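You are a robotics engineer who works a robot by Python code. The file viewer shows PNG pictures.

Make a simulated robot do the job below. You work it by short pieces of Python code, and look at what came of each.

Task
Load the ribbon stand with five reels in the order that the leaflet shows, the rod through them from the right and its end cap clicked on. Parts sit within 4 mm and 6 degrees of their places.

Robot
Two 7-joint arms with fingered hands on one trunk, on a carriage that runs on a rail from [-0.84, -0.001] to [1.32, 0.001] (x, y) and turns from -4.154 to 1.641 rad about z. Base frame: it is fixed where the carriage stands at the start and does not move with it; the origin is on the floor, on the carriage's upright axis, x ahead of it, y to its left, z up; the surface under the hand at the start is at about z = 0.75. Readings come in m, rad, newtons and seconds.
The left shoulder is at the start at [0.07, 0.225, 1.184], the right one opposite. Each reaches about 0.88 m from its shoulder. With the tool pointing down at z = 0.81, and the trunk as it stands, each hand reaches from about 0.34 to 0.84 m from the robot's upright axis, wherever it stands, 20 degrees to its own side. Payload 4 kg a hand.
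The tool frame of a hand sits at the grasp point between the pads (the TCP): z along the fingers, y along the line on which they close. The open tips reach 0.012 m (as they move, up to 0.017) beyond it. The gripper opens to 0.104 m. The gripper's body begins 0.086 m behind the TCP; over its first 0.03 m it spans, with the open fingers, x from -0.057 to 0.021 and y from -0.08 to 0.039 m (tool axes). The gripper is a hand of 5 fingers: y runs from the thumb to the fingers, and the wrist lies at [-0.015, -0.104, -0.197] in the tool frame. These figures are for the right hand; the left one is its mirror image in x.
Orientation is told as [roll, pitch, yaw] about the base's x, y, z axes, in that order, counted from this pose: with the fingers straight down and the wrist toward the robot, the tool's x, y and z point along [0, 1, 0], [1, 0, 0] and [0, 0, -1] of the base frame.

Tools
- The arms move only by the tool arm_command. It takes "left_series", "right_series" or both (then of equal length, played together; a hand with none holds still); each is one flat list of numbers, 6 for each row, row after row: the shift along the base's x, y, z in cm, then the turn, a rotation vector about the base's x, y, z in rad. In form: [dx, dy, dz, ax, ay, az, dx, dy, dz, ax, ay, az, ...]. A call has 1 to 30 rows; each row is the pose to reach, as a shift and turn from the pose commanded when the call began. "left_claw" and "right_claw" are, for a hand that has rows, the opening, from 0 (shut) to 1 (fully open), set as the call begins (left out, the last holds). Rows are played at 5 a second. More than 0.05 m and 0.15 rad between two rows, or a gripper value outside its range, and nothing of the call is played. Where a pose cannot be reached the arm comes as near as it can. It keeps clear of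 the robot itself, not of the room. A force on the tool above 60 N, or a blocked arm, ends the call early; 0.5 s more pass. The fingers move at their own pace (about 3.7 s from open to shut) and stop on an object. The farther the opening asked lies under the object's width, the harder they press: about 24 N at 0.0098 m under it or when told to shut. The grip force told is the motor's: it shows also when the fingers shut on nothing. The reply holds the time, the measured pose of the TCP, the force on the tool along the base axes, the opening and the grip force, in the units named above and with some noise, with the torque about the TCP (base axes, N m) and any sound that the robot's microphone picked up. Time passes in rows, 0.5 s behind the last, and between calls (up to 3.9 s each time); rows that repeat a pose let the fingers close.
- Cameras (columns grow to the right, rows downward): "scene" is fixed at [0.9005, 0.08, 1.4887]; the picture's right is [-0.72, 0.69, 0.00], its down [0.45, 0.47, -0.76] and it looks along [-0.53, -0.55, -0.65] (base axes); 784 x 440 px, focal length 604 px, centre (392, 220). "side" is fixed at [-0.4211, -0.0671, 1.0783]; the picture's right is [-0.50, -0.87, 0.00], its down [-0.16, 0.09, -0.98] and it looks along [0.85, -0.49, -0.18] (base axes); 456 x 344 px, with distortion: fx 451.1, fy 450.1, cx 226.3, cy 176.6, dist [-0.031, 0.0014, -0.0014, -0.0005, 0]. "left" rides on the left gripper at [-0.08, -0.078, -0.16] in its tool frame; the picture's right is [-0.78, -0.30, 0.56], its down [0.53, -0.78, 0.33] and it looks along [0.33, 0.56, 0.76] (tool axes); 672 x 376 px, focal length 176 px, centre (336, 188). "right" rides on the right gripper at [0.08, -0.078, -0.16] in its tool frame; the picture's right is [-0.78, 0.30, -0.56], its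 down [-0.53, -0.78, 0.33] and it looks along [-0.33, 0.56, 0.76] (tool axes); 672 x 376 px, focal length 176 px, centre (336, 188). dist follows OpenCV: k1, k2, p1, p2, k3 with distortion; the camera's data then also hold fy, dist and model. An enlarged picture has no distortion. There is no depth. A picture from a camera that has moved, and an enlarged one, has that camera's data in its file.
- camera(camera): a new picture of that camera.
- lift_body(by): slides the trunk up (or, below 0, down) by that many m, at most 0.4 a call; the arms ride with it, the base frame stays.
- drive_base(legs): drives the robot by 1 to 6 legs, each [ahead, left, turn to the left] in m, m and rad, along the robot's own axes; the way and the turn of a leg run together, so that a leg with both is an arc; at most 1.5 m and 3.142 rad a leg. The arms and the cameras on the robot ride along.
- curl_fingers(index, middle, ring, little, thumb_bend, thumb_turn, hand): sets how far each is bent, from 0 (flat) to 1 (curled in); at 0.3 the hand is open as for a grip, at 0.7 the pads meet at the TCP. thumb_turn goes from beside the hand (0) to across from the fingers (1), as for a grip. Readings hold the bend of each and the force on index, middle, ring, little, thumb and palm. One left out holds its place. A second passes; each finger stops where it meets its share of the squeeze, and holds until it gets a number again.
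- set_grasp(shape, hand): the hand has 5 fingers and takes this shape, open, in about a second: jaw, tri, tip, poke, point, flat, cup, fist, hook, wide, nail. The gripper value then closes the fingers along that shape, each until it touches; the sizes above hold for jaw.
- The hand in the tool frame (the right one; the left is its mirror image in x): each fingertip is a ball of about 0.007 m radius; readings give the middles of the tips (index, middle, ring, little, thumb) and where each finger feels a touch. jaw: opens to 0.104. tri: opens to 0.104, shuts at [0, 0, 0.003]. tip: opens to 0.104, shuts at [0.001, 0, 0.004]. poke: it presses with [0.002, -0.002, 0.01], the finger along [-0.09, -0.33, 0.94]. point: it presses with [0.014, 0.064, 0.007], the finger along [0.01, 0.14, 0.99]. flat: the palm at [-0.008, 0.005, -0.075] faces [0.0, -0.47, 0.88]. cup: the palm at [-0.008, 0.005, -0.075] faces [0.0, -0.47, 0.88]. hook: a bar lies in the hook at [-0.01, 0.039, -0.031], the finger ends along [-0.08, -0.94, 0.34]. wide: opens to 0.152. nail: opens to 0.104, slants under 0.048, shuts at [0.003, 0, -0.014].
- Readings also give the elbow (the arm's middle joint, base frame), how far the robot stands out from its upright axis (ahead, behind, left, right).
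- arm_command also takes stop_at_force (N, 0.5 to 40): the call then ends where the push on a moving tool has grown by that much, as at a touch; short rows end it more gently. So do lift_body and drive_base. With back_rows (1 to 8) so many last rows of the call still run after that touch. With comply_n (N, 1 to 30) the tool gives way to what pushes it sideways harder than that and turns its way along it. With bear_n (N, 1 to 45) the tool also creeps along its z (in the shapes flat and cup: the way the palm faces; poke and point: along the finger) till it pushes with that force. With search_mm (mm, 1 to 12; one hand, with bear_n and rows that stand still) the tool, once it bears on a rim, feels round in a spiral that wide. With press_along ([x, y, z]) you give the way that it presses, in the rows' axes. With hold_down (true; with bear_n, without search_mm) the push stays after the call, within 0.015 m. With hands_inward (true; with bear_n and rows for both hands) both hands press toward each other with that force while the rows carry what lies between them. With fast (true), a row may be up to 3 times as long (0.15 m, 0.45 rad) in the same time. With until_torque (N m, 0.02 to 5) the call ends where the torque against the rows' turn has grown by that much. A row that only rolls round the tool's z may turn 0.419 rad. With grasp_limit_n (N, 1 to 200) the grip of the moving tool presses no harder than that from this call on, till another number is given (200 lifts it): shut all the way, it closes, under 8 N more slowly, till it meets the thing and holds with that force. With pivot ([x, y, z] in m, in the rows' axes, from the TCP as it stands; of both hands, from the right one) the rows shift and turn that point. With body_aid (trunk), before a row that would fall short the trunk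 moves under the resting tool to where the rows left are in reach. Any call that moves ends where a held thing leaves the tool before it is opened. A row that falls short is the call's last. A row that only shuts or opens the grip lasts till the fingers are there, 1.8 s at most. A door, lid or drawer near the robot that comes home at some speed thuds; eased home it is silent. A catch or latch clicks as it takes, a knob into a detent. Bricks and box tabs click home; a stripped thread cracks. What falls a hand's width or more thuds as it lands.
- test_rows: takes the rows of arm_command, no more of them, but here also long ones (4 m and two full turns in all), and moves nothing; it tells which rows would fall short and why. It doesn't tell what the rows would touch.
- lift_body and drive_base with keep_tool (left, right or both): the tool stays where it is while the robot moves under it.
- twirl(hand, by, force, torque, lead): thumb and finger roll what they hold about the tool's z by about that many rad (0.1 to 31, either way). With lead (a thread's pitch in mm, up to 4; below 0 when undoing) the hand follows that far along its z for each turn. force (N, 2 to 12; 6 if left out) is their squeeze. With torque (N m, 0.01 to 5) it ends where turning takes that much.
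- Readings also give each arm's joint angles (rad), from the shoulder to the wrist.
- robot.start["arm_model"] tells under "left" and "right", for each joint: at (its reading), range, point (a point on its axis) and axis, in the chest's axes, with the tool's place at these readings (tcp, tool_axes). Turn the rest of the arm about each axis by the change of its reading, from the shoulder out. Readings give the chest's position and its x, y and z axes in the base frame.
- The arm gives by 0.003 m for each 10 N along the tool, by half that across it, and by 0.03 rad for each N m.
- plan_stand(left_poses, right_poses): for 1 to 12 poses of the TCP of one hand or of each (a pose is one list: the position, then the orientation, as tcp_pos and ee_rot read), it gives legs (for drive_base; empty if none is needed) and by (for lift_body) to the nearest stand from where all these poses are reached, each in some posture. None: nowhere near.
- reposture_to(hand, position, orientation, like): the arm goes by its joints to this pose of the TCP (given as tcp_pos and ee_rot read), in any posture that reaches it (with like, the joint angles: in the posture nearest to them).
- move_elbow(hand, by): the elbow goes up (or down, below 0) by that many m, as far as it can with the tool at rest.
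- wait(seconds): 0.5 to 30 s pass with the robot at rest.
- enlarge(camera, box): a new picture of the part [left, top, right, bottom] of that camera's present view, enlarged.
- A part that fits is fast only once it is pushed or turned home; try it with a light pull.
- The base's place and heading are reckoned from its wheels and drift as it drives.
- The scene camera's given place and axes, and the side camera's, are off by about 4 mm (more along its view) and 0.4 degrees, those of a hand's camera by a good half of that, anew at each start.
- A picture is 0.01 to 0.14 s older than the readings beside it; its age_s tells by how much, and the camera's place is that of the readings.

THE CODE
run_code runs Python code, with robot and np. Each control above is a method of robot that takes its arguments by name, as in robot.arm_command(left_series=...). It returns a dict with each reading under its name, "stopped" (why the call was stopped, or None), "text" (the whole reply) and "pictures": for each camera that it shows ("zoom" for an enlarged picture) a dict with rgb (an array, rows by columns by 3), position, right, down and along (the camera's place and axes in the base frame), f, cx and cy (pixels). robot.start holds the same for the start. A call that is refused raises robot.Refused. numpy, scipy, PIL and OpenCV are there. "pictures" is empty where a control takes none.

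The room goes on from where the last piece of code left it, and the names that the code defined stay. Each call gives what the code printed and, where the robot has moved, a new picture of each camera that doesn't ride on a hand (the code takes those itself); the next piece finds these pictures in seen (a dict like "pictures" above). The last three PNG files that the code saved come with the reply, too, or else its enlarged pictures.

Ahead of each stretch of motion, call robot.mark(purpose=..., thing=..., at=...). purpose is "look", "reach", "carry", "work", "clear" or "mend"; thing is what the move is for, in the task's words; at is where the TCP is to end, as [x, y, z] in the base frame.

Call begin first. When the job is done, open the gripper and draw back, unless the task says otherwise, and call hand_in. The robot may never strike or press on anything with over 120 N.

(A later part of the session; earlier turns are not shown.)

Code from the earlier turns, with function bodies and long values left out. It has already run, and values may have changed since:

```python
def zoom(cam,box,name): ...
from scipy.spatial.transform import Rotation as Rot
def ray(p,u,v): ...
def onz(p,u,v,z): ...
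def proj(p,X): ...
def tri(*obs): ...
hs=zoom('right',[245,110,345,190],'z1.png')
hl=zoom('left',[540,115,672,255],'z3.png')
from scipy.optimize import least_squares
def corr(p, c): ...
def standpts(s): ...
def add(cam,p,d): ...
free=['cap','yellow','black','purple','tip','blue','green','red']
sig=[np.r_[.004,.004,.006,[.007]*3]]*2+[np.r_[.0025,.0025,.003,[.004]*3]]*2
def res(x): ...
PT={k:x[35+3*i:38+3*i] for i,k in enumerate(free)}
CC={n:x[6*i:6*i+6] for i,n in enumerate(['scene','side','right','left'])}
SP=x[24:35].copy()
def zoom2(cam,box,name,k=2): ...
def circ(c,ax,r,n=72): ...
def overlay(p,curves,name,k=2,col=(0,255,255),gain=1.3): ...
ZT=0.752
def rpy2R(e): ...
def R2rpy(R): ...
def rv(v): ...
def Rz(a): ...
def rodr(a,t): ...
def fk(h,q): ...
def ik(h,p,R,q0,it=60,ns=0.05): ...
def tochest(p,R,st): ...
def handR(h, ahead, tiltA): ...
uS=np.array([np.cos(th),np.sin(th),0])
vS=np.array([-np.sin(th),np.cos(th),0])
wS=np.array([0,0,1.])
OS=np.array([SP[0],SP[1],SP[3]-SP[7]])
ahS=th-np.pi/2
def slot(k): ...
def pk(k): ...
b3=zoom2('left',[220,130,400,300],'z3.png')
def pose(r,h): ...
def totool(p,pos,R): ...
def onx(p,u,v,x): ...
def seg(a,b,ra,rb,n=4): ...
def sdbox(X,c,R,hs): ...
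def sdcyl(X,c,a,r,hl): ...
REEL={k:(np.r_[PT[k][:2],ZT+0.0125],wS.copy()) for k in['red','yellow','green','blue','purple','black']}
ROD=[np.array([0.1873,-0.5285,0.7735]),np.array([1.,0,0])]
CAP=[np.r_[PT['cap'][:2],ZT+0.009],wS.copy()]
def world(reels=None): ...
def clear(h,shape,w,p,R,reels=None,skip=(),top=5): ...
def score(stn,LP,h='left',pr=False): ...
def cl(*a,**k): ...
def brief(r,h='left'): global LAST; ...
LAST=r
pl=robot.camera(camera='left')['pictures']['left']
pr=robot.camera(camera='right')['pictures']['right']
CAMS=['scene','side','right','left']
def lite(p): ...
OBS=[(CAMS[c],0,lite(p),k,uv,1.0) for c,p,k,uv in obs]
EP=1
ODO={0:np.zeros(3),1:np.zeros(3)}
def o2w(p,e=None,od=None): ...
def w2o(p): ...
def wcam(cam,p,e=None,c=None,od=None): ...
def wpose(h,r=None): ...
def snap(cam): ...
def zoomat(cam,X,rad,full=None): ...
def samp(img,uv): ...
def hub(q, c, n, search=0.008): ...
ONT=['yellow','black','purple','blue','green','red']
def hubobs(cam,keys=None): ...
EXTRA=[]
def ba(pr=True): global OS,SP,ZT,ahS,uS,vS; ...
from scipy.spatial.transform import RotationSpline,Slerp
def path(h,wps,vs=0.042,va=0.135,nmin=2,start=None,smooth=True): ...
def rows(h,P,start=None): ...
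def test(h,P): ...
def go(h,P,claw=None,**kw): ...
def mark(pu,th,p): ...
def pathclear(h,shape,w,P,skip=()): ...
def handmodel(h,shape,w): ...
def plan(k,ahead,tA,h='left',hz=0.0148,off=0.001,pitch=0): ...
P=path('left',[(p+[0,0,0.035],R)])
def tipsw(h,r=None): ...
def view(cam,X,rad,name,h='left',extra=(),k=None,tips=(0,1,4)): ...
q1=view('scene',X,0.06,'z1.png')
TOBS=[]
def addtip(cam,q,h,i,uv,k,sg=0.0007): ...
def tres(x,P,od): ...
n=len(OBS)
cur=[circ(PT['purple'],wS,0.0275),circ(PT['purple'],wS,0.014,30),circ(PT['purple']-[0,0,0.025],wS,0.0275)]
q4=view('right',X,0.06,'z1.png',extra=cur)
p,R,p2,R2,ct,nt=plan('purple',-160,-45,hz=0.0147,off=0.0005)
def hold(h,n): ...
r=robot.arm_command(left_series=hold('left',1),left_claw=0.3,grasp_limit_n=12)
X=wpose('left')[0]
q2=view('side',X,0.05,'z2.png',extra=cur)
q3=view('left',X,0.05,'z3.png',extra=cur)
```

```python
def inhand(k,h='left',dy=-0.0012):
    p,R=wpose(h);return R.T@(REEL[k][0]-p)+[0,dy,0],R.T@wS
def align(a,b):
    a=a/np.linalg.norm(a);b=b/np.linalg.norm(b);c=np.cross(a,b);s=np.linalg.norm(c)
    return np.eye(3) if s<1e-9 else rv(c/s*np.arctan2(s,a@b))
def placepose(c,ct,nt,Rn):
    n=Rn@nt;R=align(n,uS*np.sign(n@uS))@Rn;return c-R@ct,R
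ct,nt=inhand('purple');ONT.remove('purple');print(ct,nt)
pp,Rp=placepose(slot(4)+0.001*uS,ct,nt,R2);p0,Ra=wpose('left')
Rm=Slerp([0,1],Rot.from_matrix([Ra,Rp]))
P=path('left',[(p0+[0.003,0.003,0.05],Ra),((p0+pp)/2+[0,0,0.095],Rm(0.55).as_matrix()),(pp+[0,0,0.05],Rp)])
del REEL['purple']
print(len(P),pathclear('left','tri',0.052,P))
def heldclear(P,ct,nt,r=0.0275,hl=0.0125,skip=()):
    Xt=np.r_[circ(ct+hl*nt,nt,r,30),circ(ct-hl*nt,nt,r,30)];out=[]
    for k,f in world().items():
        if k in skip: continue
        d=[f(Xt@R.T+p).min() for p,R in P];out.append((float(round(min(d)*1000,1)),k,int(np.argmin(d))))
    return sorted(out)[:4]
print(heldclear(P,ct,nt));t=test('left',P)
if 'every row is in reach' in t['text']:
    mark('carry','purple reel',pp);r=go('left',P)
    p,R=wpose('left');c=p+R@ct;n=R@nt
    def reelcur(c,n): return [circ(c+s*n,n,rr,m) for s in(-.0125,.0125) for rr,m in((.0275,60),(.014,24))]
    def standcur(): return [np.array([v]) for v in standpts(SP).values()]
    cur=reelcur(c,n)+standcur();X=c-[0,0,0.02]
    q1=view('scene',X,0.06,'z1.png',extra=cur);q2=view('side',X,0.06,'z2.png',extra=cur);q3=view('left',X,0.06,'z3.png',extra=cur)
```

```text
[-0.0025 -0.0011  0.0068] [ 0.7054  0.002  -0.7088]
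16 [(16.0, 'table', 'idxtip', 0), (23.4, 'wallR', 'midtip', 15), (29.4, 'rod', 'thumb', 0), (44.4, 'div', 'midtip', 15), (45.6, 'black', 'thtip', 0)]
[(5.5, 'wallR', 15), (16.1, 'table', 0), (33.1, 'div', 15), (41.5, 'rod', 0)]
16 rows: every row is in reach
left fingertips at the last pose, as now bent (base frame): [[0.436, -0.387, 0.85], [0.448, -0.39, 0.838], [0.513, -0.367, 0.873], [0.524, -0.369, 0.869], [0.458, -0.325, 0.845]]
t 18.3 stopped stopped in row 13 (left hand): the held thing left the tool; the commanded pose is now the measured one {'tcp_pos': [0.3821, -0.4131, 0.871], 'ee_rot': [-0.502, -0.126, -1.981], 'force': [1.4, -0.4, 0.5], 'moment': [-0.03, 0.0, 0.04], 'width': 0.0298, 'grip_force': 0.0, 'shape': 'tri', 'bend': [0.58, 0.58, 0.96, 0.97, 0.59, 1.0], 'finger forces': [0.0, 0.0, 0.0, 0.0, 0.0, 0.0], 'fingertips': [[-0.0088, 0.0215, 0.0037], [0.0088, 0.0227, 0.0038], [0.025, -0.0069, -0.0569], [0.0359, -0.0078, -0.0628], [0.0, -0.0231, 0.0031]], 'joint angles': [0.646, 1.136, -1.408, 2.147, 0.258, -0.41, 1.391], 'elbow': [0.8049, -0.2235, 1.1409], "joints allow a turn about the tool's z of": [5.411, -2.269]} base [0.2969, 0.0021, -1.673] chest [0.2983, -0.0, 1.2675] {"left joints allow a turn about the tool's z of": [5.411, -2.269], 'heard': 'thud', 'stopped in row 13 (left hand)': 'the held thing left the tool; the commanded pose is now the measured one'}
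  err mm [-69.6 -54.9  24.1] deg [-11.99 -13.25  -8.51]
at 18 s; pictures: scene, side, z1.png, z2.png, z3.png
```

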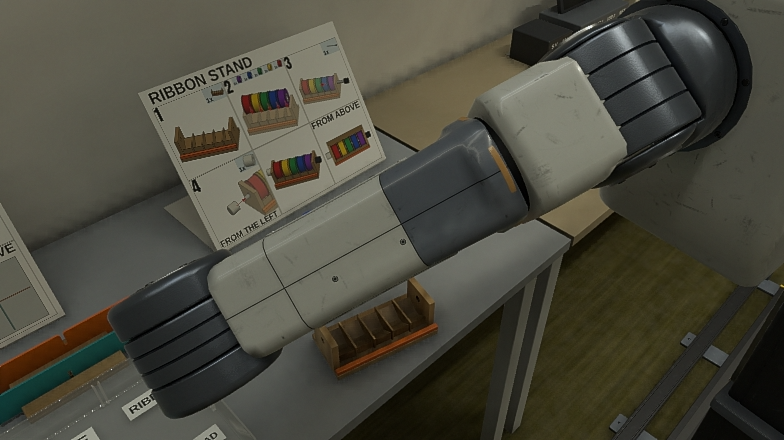

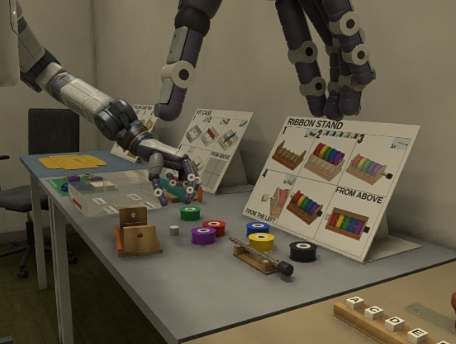

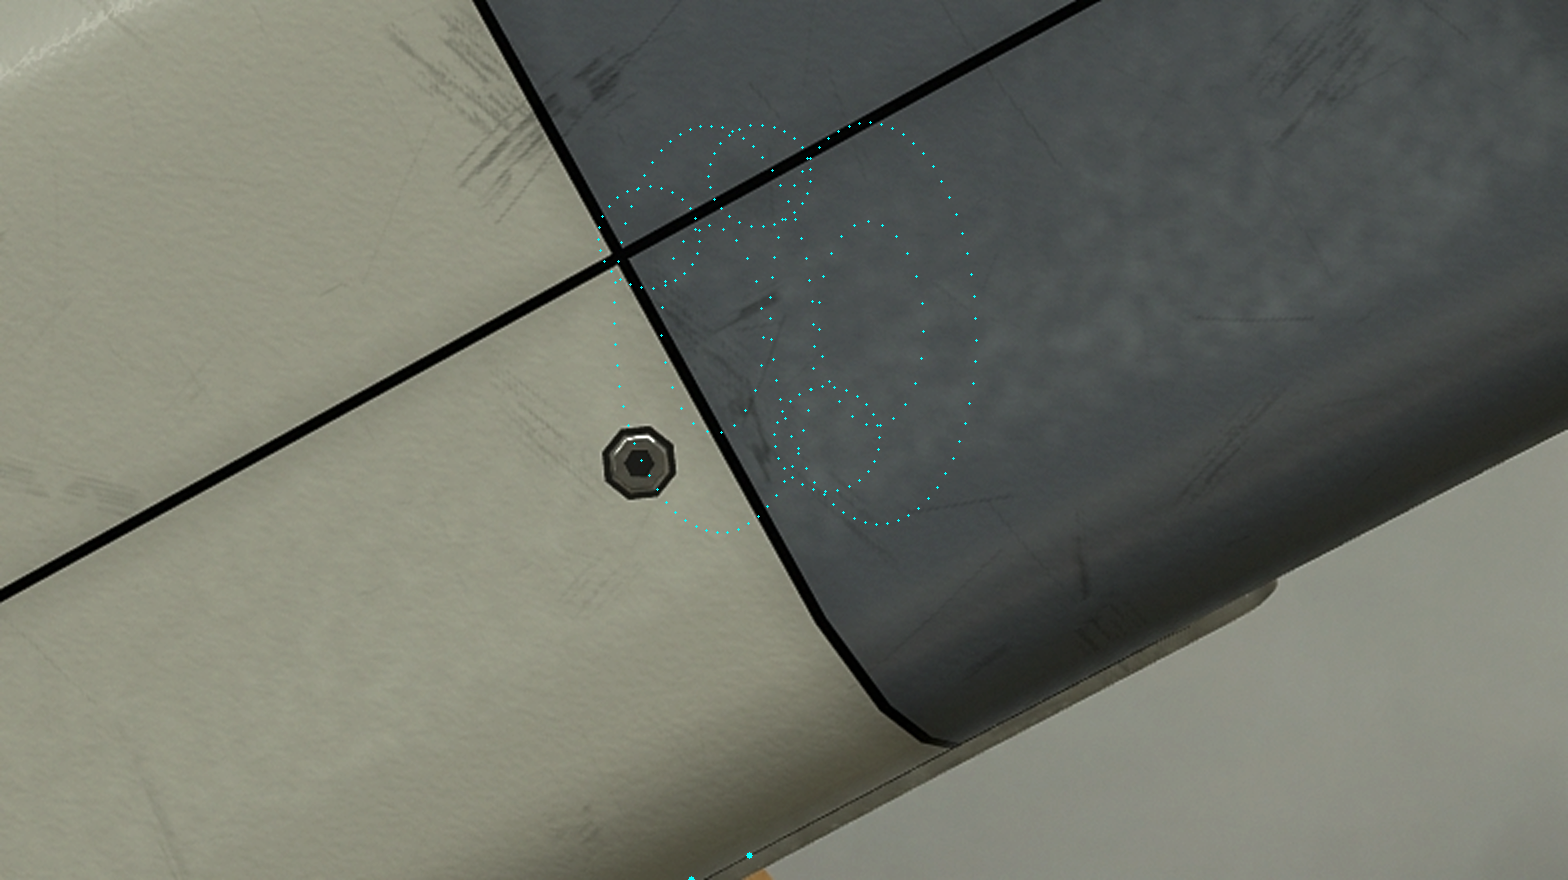

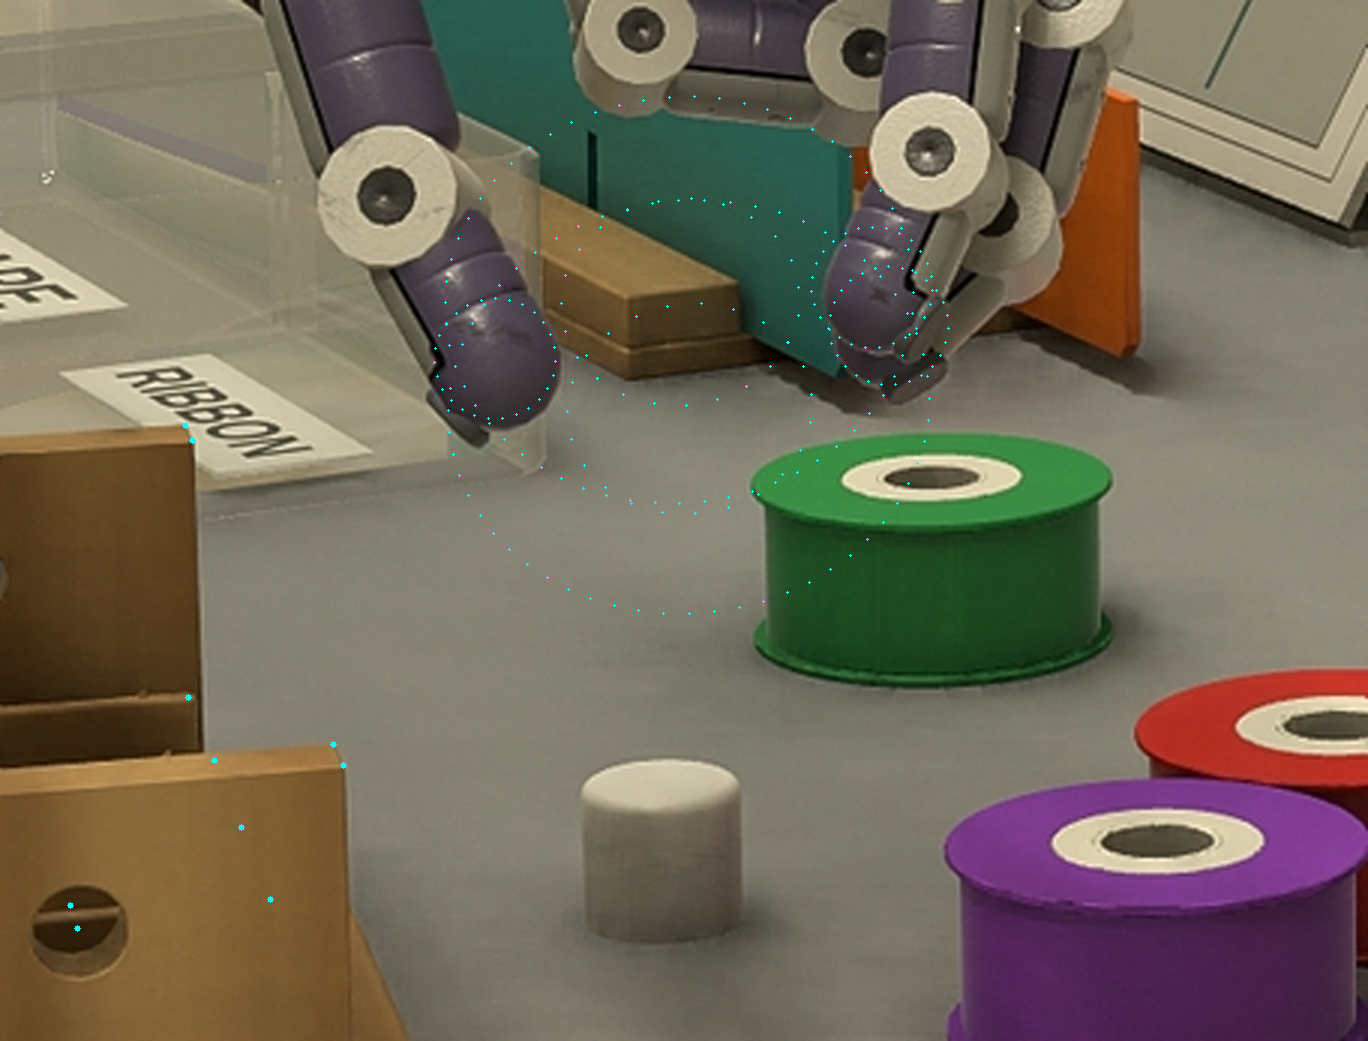

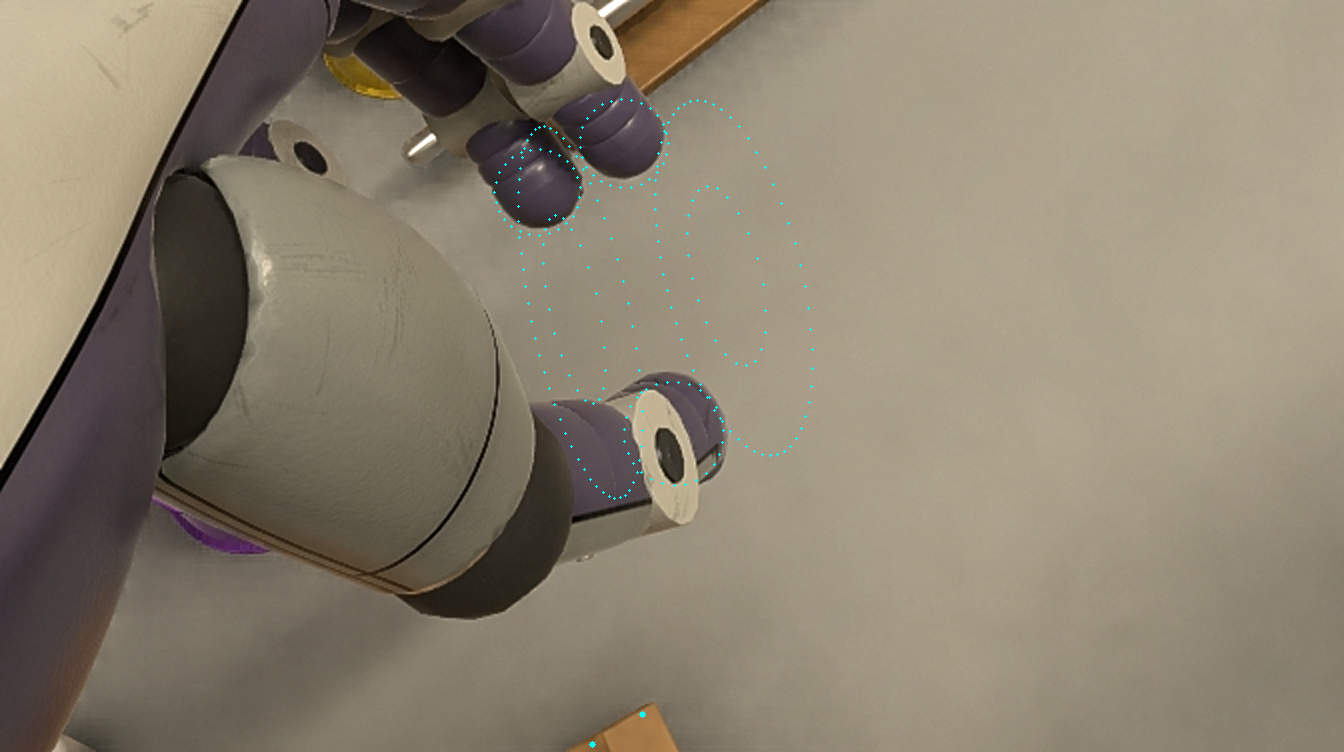

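```python
g=onz(q2,1158/3,841/3,PT['red'][2]);print(g)
def locate(g,cams=CAMS,n=wS,search=0.008):
    out=[]
    for cam in cams:
        z=zoomat(cam,g,0.03)
        if z is None: continue
        q=wcam(cam,z);hh=hub(q,g,n,search)
        if hh is not None: out.append((cam,q,hh[0]));print('  ',cam,hh[0],((hh[0]-g)*1000).round(1),round(hh[1]*1000,2))
    return out
o=locate(g)
for k in ONT: print(k);locate(PT[k])
cur=[circ(ROD[0]+s*ROD[1],ROD[1],0.005,16) for s in(0,0.09,0.172)]+[circ(PT['cap'],wS,0.011,20)]+[circ(PT[k],wS,0.014,20) for k in ONT]
view('side',g,0.2,'z2.png',extra=cur);overlay(wcam('left',snap('left')),cur+standcur(),'z1.png');overlay(wcam('right',snap('right')),cur,'z3.png')
```

```text
[ 0.4369 -0.5045  0.7755]
   side [ 0.4371 -0.5046  0.7755] [ 0.2 -0.   0. ] 14.11
yellow
   side [ 0.3336 -0.5911  0.7755] [-0.1  0.   0. ] 14.01
   right [ 0.3355 -0.5938  0.7755] [ 1.7 -2.7  0. ] 14.13
black
   side [ 0.2446 -0.6321  0.7755] [ 0.2 -0.1  0. ] 14.09
   right [ 0.2456 -0.6353  0.7755] [ 1.1 -3.3  0. ] 14.26
   left [ 0.2427 -0.6303  0.7755] [-1.7  1.7  0. ] 14.04
blue
   side [ 0.4091 -0.6325  0.7755] [ 0.2 -0.2  0. ] 14.15
green
   side [ 0.6227 -0.5597  0.7755] [ 0.2 -0.   0. ] 14.11
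red
   side [ 0.4723 -0.5504  0.7755] [ 5.5 -3.   0. ] 14.12
at 18 s; pictures: z2.png, z1.png, z3.png
```

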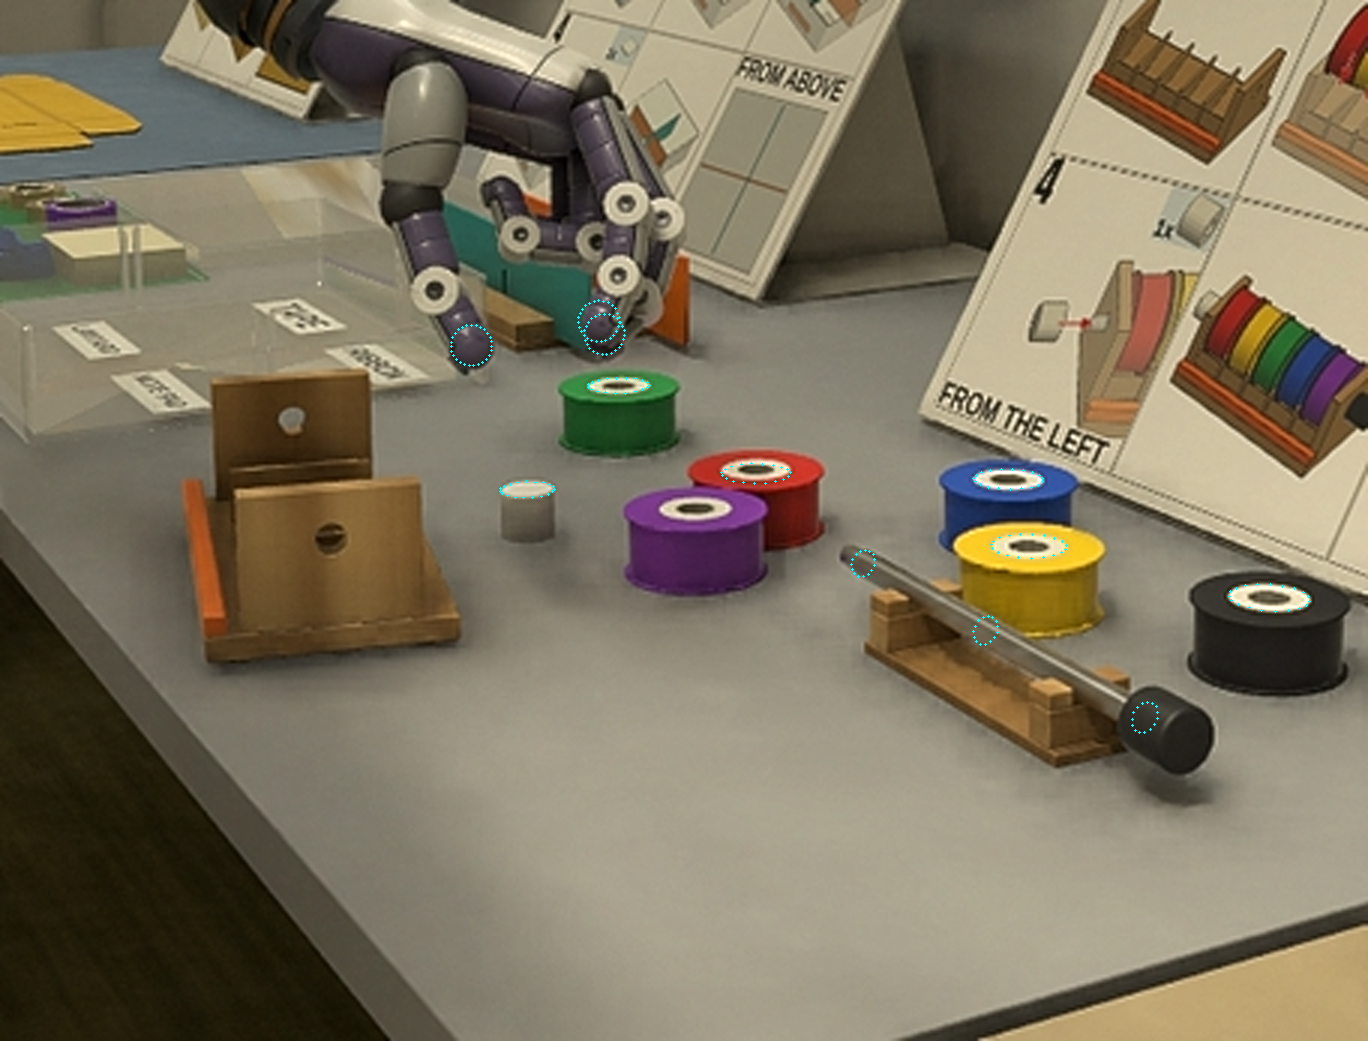

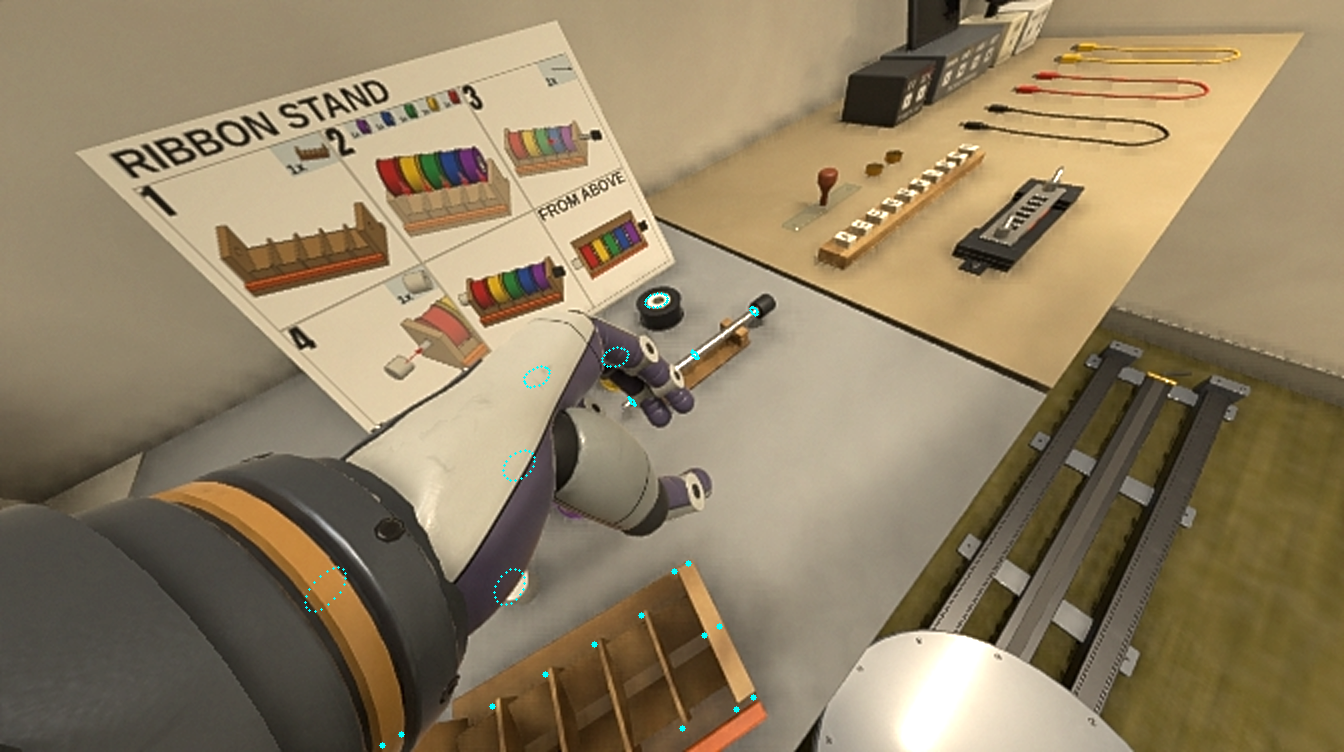

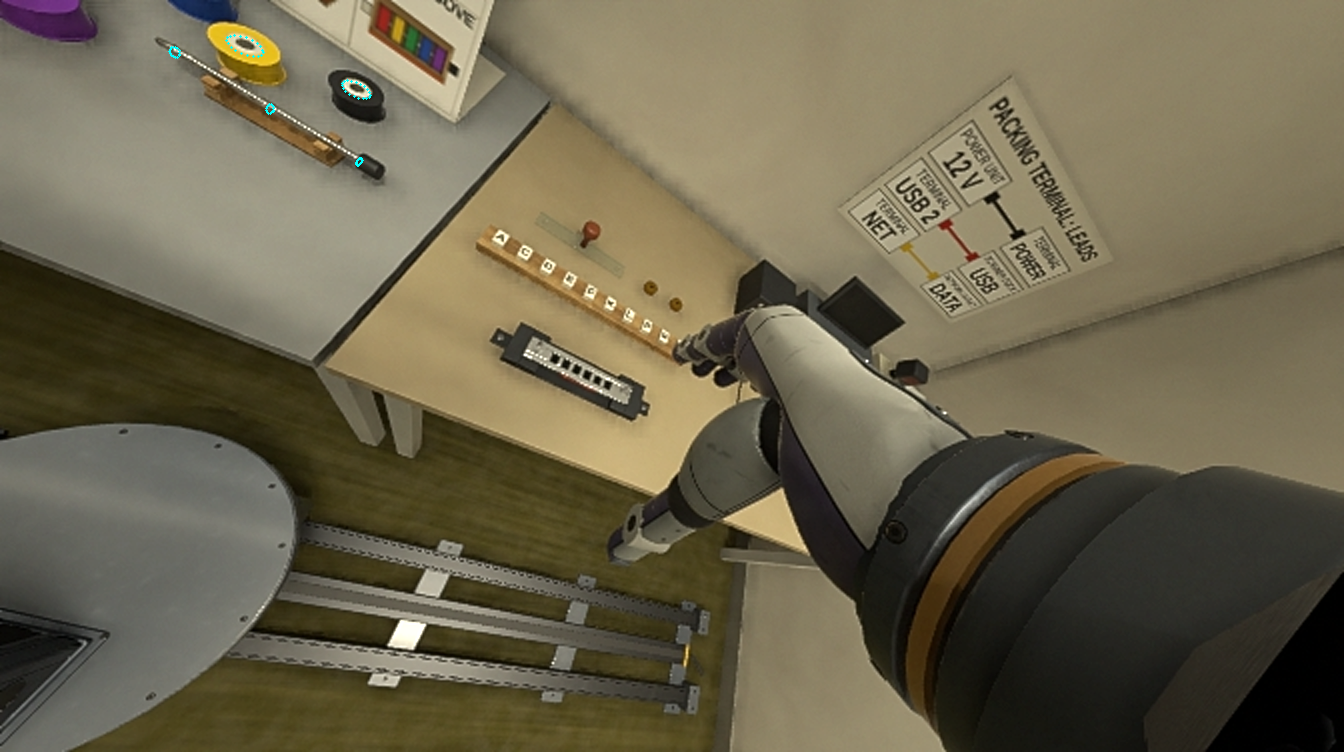

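```python
for i in range(3):
    r=robot.camera(camera='left');a=r['pictures']['left'];b=snap('right');print(r.get('time'),r.get('left_tcp_pos'),a['position'],a['along'],b['position'],b['along'])
print(r['text'][:600])
print(pr['position'],pr['along'],q4['raw']['position'],q4['raw']['along'])
p,R=pose(LAST,'left');print(R.T@(a['position']-p),R.T@a['along'])
p,R=pose(robot.start,'left');print(R.T@(hl['position']-p),R.T@hl['along'])
T2=totool(q2,*wpose('left'));T3=totool(q3,*wpose('left'))
for n,a_,b_ in [('rDIP',(641,30),(310,157)),('iDIP',(930,150),(600,42)),('tIP',(387,195),(669,455))]:
    print(n,tri((T2,a_[0]/3,a_[1]/3),(T3,b_[0]/2,b_[1]/2)))
print('rPIP',onx(T2,865/3,52/3,0.018))
p,R=wpose('left');S,N=handmodel('left','tri',0.03)
cur=[circ(R@s[:3]+p,R@s[:3]+p-q2['position'],s[3],20) for s,n in zip(S,N) if n in('ring','lit')]
q5=view('side',p+R@[0.01,0,-0.04],0.06,'z1.png',tips=(0,1,2,3,4))
```

```text
None None [ 0.4276 -0.3256  1.0374] [-0.3289 -0.5717 -0.7517] [-0.0775 -0.1673  1.2307] [-0.3896 -0.519  -0.7608]
None None [ 0.4276 -0.3256  1.0374] [-0.3289 -0.5717 -0.7517] [-0.0775 -0.1673  1.2307] [-0.3896 -0.519  -0.7608]
None None [ 0.4276 -0.3256  1.0374] [-0.3289 -0.5717 -0.7517] [-0.0775 -0.1673  1.2307] [-0.3896 -0.519  -0.7608]
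taken
[-0.0782 -0.1646  1.2303] [-0.39   -0.5198 -0.7601] [-0.0771 -0.1661  1.2295] [-0.3892 -0.5179 -0.7618]
[-0.0794 -0.0767 -0.1588] [0.3339 0.5558 0.7614]
[-0.0847 -0.0761 -0.1592] [0.3358 0.5561 0.7602]
rDIP (array([ 0.0117,  0.0063, -0.0436]), [0.0095, 0.0095])
iDIP (array([-0.017 ,  0.0306, -0.0095]), [0.0003, 0.0003])
tIP (array([-0.008 , -0.0321, -0.0163]), [0.0006, 0.0006])
rPIP [ 0.018   0.0246 -0.0331]
at 18 s; pictures: z1.png
```

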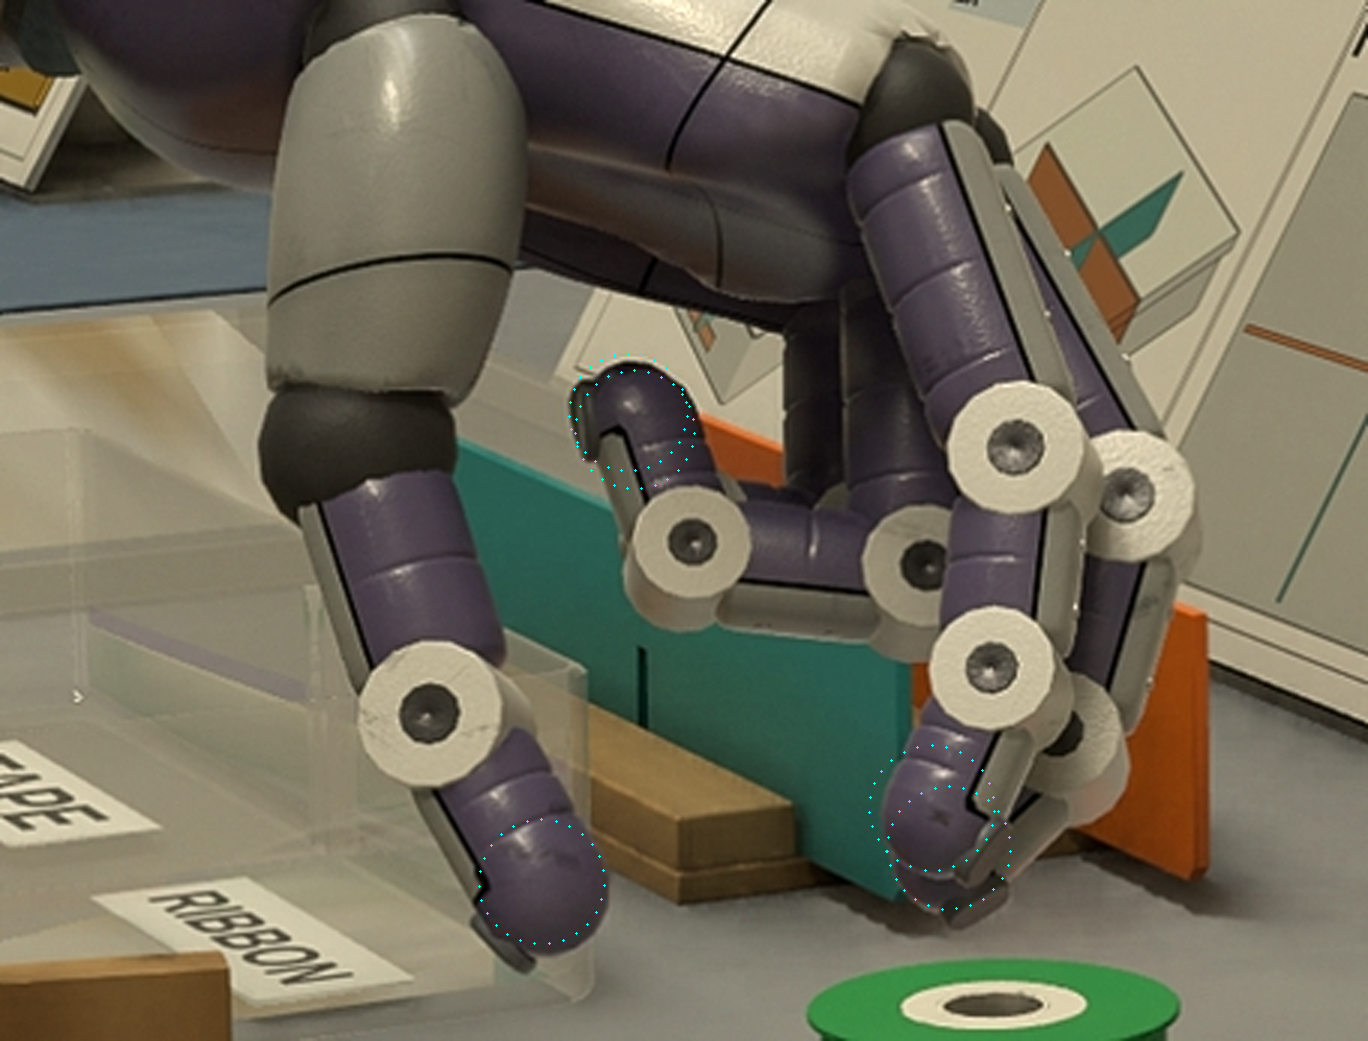

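```python
print(LAST['text'])
def intool(pic,pos,rpy):
    R=rpy2R(rpy);return R.T@(pic['position']-np.array(pos)),R.T@pic['along'],R.T@pic['right']
print('R start',intool(hs,robot.start['right_tcp_pos'],robot.start['right_ee_rot']))
print('R 9.4',intool(pr,[-0.167, -0.234, 1.0709],[0.002, -0.001, -1.676]))
print('R now',intool(b,LAST['right_tcp_pos'],LAST['right_ee_rot']))
print('L start',intool(hl,robot.start['left_tcp_pos'],robot.start['left_ee_rot']))
print('L 0.9',intool(b3,[0.5604, -0.0166, 1.087],[-0.001, 0.001, -0.002]))
print('L 9.4',intool(pl,[0.222, -0.5559, 1.1712],[0.003, 0.001, -1.676]))
print('L 12.5',intool(TOBS[0][2],[0.1406, -0.6008, 0.8068],[0.783, -0.002, -2.794]))
print('L 18.3a',intool(q3['raw'],LAST['left_tcp_pos'],LAST['left_ee_rot']))
print('L now',intool(a,LAST['left_tcp_pos'],LAST['left_ee_rot']))
```

```text
time: 18.3
left_tcp_pos: [0.3821, -0.4131, 0.871]
left_ee_rot: [-0.502, -0.126, -1.981]
left_force: [1.4, -0.4, 0.5]
left_moment: [-0.03, 0.0, 0.04]
left_width: 0.0298
left_grip_force: 0.0
left_shape: tri
left_bend: [0.58, 0.58, 0.96, 0.97, 0.59, 1.0]
left_finger forces: [0.0, 0.0, 0.0, 0.0, 0.0, 0.0]
left_fingertips: [[-0.0088, 0.0215, 0.0037], [0.0088, 0.0227, 0.0038], [0.025, -0.0069, -0.0569], [0.0359, -0.0078, -0.0628], [0.0, -0.0231, 0.0031]]
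left_joint angles: [0.646, 1.136, -1.408, 2.147, 0.258, -0.41, 1.391]
left_elbow: [0.8049, -0.2235, 1.1409]
right_tcp_pos: [-0.165, -0.2356, 1.072]
right_ee_rot: [0.002, 0.001, -1.676]
right_force: [-0.5, -0.8, 0.2]
right_moment: [-0.01, -0.02, -0.01]
right_width: 0.1037
right_grip_force: 0.1
right_shape: jaw
right_bend: [0.3, 0.3, 0.3, 0.3, 0.3, 0.97]
right_finger forces: [0.0, 0.1, 0.0, 0.0, 0.0, 0.0]
right_fingertips: [[0.0062, 0.0576, 0.0032], [-0.011, 0.0585, 0.0043], [-0.0274, 0.0589, 0.0003], [-0.0432, 0.0575, -0.0195], [-0.0007, -0.0586, 0.0018]]
right_joint angles: [0.379, 2.525, -1.124, 2.484, 0.442, -0.007, 1.491]
right_elbow: [-0.1305, 0.063, 1.5184]
left joints allow a turn about the tool's z of: [5.411, -2.269]
trunk travel left (down, up): [-0.763, 0.177]
robot x, y, heading: [0.2969, 0.0021, -1.673]
stands out: [0.466, 0.256, 1.247, 1.365]
chest position: [0.2983, -0.0, 1.2675]
chest axes: [[-0.104, -0.9946, -0.0007], [0.9946, -0.104, 0.0005], [-0.0006, -0.0006, 1.0]]
heard: thud
stopped in row 13 (left hand): the held thing left the tool; the commanded pose is now the measured one
R start (array([ 0.0802, -0.0786, -0.1581]), array([-0.3356,  0.5557,  0.7607]), array([-0.7756,  0.2953, -0.5579]))
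R 9.4 (array([ 0.0813, -0.0782, -0.1593]), array([-0.3348,  0.5571,  0.76  ]), array([-0.775 ,  0.296 , -0.5585]))
R now (array([ 0.0802, -0.0773, -0.1585]), array([-0.3345,  0.5578,  0.7596]), array([-0.7752,  0.2955, -0.5584]))
L start (array([-0.0847, -0.0761, -0.1592]), array([0.3358, 0.5561, 0.7602]), array([-0.7762, -0.2938,  0.5578]))
L 0.9 (array([-0.0848, -0.0762, -0.1592]), array([0.3361, 0.5562, 0.76  ]), array([-0.7763, -0.2933,  0.5579]))
L 9.4 (array([-0.0784, -0.0769, -0.1615]), array([0.3333, 0.5576, 0.7602]), array([-0.7775, -0.2936,  0.5562]))
L 12.5 (array([-0.0794, -0.0775, -0.1589]), array([0.3344, 0.5541, 0.7623]), array([-0.776 , -0.2971,  0.5563]))
L 18.3a (array([-0.0794, -0.0767, -0.1588]), array([0.3339, 0.5558, 0.7614]), array([-0.7753, -0.2975,  0.5572]))
L now (array([-0.0794, -0.0767, -0.1588]), array([0.3339, 0.5558, 0.7614]), array([-0.7753, -0.2975,  0.5572]))
at 18 s; pictures: none, as the robot has not moved
```

```python
def mount(h):
    s=1 if h=='right' else -1
    al=np.array([-s*0.3343,0.556,0.761]);ri=np.array([-0.776,s*0.296,-s*0.557]);al/=np.linalg.norm(al);ri-=al*(ri@al);ri/=np.linalg.norm(ri)
    return np.array([s*0.08,-0.078,-0.16]),ri,np.cross(al,ri),al
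def remount(h,pic,pos,rpy):
    R=rpy2R(rpy);m=mount(h);q=dict(pic);q['position']=np.array(pos)+R@m[0];q['right'],q['down'],q['along']=[R@v for v in m[1:]];q['pid']=(h,)+tuple(pos);return q
known=[('left',robot.start['left_tcp_pos'],robot.start['left_ee_rot']),('right',robot.start['right_tcp_pos'],robot.start['right_ee_rot']),('left',[0.222,-0.5559,1.1712],[0.003,0.001,-1.676]),('right',[-0.167,-0.234,1.0709],[0.002,-0.001,-1.676]),('left',[0.1406,-0.6008,0.8068],[0.783,-0.002,-2.794])]
def conv(cam,p):
    if cam not in('left','right') or 'pid' in p: return p
    c=[remount(h,p,a,b) for h,a,b in known if h==cam];q=min(c,key=lambda q:np.linalg.norm(q['position']-p['position']));assert np.linalg.norm(q['position']-p['position'])<0.01;return q
OBS[:]=[(c,e,conv(c,p),k+'0' if k in('red','purple') else k,uv,s) for c,e,p,k,uv,s in OBS]
PT['red0']=PT['red'].copy();PT['purple0']=PT['purple'].copy();free+=['red0','purple0']
PT['red']=np.array([0.4723,-0.5504,0.7755]);PT['purple']=np.array([0.4371,-0.5046,0.7755]);ONT.append('purple')
TOBS[:]=[(c,e,conv(c,p),X,uv,s,('left',0.1406,-0.6008,0.8068)) for c,e,p,X,uv,s in TOBS]
_cam=robot.camera;_enl=robot.enlarge
def fix(cam,p): return remount(cam,p,LAST[cam+'_tcp_pos'],LAST[cam+'_ee_rot']) if cam in('left','right') else p
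def snap(cam): return fix(cam,robot.camera(camera=cam)['pictures'][cam])
_zoomat=zoomat
def zoomat(cam,X,rad,full=None):
    z=_zoomat(cam,X,rad,full);return None if z is None else fix(cam,z)
def addtip(cam,q,h,i,uv,k,sg=0.0007):
    p,R=pose(LAST,h);X=R@np.array(LAST[h+'_fingertips'][i])+p;d=o2w(X)-q['position']
    TOBS.append((cam,EP,lite(fix(cam,q['raw'])),X,np.array(uv)/k,sg*q['f']/(d@q['along']),(h,)+tuple(LAST[h+'_tcp_pos'])))
addtip('left',q3,'left',0,(624,139),2,.0005);addtip('left',q3,'left',1,(542,188),2,.0005);addtip('left',q3,'left',4,(671,429),2,.001)
addtip('side',q5,'left',0,(941,815),3,.0005);addtip('side',q5,'left',1,(950,853),3,.0007);addtip('side',q5,'left',4,(543,889),3,.0005)
NUI={}
def ba(pr=True):
    global SP,uS,vS,OS,ahS,ZT
    eps=[e for e in ODO if e];pids=sorted({o[2]['pid'] for o in OBS if 'pid' in o[2]}|{t[6] for t in TOBS})
    x0=np.r_[np.concatenate([CC[c] for c in CAMS]),SP,np.concatenate([PT[k] for k in free]),np.concatenate([ODO[e] for e in eps]),np.concatenate([NUI.get(k,np.zeros(3)) for k in pids])];n0=35+3*len(free);n1=n0+3*len(eps)
    def res(x):
        P=standpts(x[24:35])
        for i,k in enumerate(free):P[k]=x[35+3*i:38+3*i]
        od={0:np.zeros(3),**{e:x[n0+3*i:n0+3*i+3] for i,e in enumerate(eps)}};nu={k:x[n1+3*i:n1+3*i+3] for i,k in enumerate(pids)};r=[];ch={}
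        def cq(cam,e,p):
            c=CAMS.index(cam);key=(cam,e,p.get('pid'))
            if key not in ch:
                ch[key]=wcam(cam,p,e,x[6*c:6*c+6],od[e])
                if 'pid' in p: ch[key]['position']=ch[key]['position']+nu[p['pid']]
            return {**ch[key],'f':p['f'],'cx':p['cx'],'cy':p['cy']}
        for cam,e,p,k,uv,sg in OBS: r+=list((proj(cq(cam,e,p),P[k])[0]-uv)/sg)
        for cam,e,p,X,uv,sg,pid in TOBS: r+=list((proj(cq(cam,e,p),o2w(X,e,od[e])+nu[pid])[0]-uv)/sg)
        for c in range(4): r+=list(x[6*c:6*c+6]/sig[c])
        for k in free:
            if k not in('cap','tip','yellow'): r.append((P[k][2]-P['yellow'][2])/0.0001)
        for e in eps: r+=list(od[e]/[0.01,0.004,0.02])
        for k in pids: r+=list(nu[k]/0.0015)
        return np.array(r+[(x[34]-0.031)/0.0001,(P['yellow'][2]-0.7755)/0.002])
    s=least_squares(res,x0,x_scale=0.01,loss='soft_l1',f_scale=2,max_nfev=25);x=s.x
    for i,c in enumerate(CAMS):CC[c]=x[6*i:6*i+6]
    SP=x[24:35]
    for i,k in enumerate(free):PT[k]=x[35+3*i:38+3*i]
    for i,e in enumerate(eps):ODO[e]=x[n0+3*i:n0+3*i+3]
    for i,k in enumerate(pids):NUI[k]=x[n1+3*i:n1+3*i+3]
    th=SP[2];uS=np.array([np.cos(th),np.sin(th),0]);vS=np.array([-np.sin(th),np.cos(th),0]);OS=np.array([SP[0],SP[1],SP[3]-SP[7]]);ahS=th-np.pi/2;ZT=PT['yellow'][2]-0.025
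    for k in ONT: REEL[k]=(PT[k]-[0,0,0.0125],wS.copy())
    ROD[0]=PT['tip']+np.array([-0.186,-0.0003,-0.0003]);CAP[0]=np.r_[PT['cap'][:2],ZT+0.009]
    if pr: print('rms',np.sqrt(np.mean(s.fun**2)).round(2),'ZT',round(ZT,4),'SP',SP,'ODO',ODO[EP]);print(x[:24].reshape(4,6));print({k:(v*1000).round(1) for k,v in NUI.items()})
hubobs('side',['red','purple']);hubobs('left',['black']);ba()
q6=view('left',slot(3.5),0.05,'z1.png',extra=standcur())
for ah in(-125,-134,-142,-150):
    p,R,p2,R2,ct,nt=plan('purple',ah,-43,hz=0.0135,off=0);print(ah,cl('left','tri',0.072,p,R,None,['purple']))
```

```text
side red [-0.2  0.   0. ] 14.05
side purple [0.1 0.  0. ] 14.12
left black [-1.7  1.4  0. ] 14.1
rms 0.6 ZT 0.7515 SP [ 0.502  -0.3664 -0.2373  0.812   0.0763  0.0092  0.0319  0.0174  0.0283  0.0271  0.031 ] ODO [-0.0016  0.0024  0.003 ]
[[ 0.0011 -0.0005 -0.0005  0.0048  0.0014 -0.0024]
 [-0.0002  0.0017 -0.0029 -0.0009 -0.0002 -0.0017]
 [-0.0007  0.001  -0.0055 -0.0019 -0.0014  0.0036]
 [ 0.     -0.0007  0.0009 -0.0012 -0.002  -0.0013]]
{('left', 0.1406, -0.6008, 0.8068): array([0.7, 0.2, 0.8]), ('left', 0.222, -0.5559, 1.1712): array([-0.8,  0.1, -0.2]), ('left', 0.3821, -0.4131, 0.871): array([-0.7,  0. , -0.8]), ('left', 0.5604, -0.0167, 1.0869): array([ 1.2, -0.1, -0.7]), ('right', -0.167, -0.234, 1.0709): array([0.8, 0. , 0.3]), ('right', 0.2817, -0.4367, 0.9861): array([-0.8, -0.5,  0.2])}
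-125 [(-2.3, 'table', 'idxtip'), (13.3, 'rod', 'idx'), (17.5, 'red', 'midtip'), (29.5, 'wallR', 'wrist'), (29.6, 'cap', 'thtip')]
-134 [(-2.3, 'table', 'idxtip'), (15.4, 'rod', 'idx'), (24.0, 'red', 'midtip'), (25.1, 'cap', 'thtip'), (26.5, 'wallR', 'wrist')]
-142 [(-2.3, 'table', 'idxtip'), (15.0, 'wallR', 'cam'), (17.6, 'rod', 'idx'), (22.5, 'cap', 'thtip'), (29.5, 'red', 'midtip')]
-150 [(-2.3, 'table', 'idxtip'), (0.3, 'wallR', 'cam'), (19.9, 'rod', 'idx'), (21.5, 'cap', 'thtip'), (30.3, 'red', 'thtip')]
at 18 s; pictures: z1.png
```

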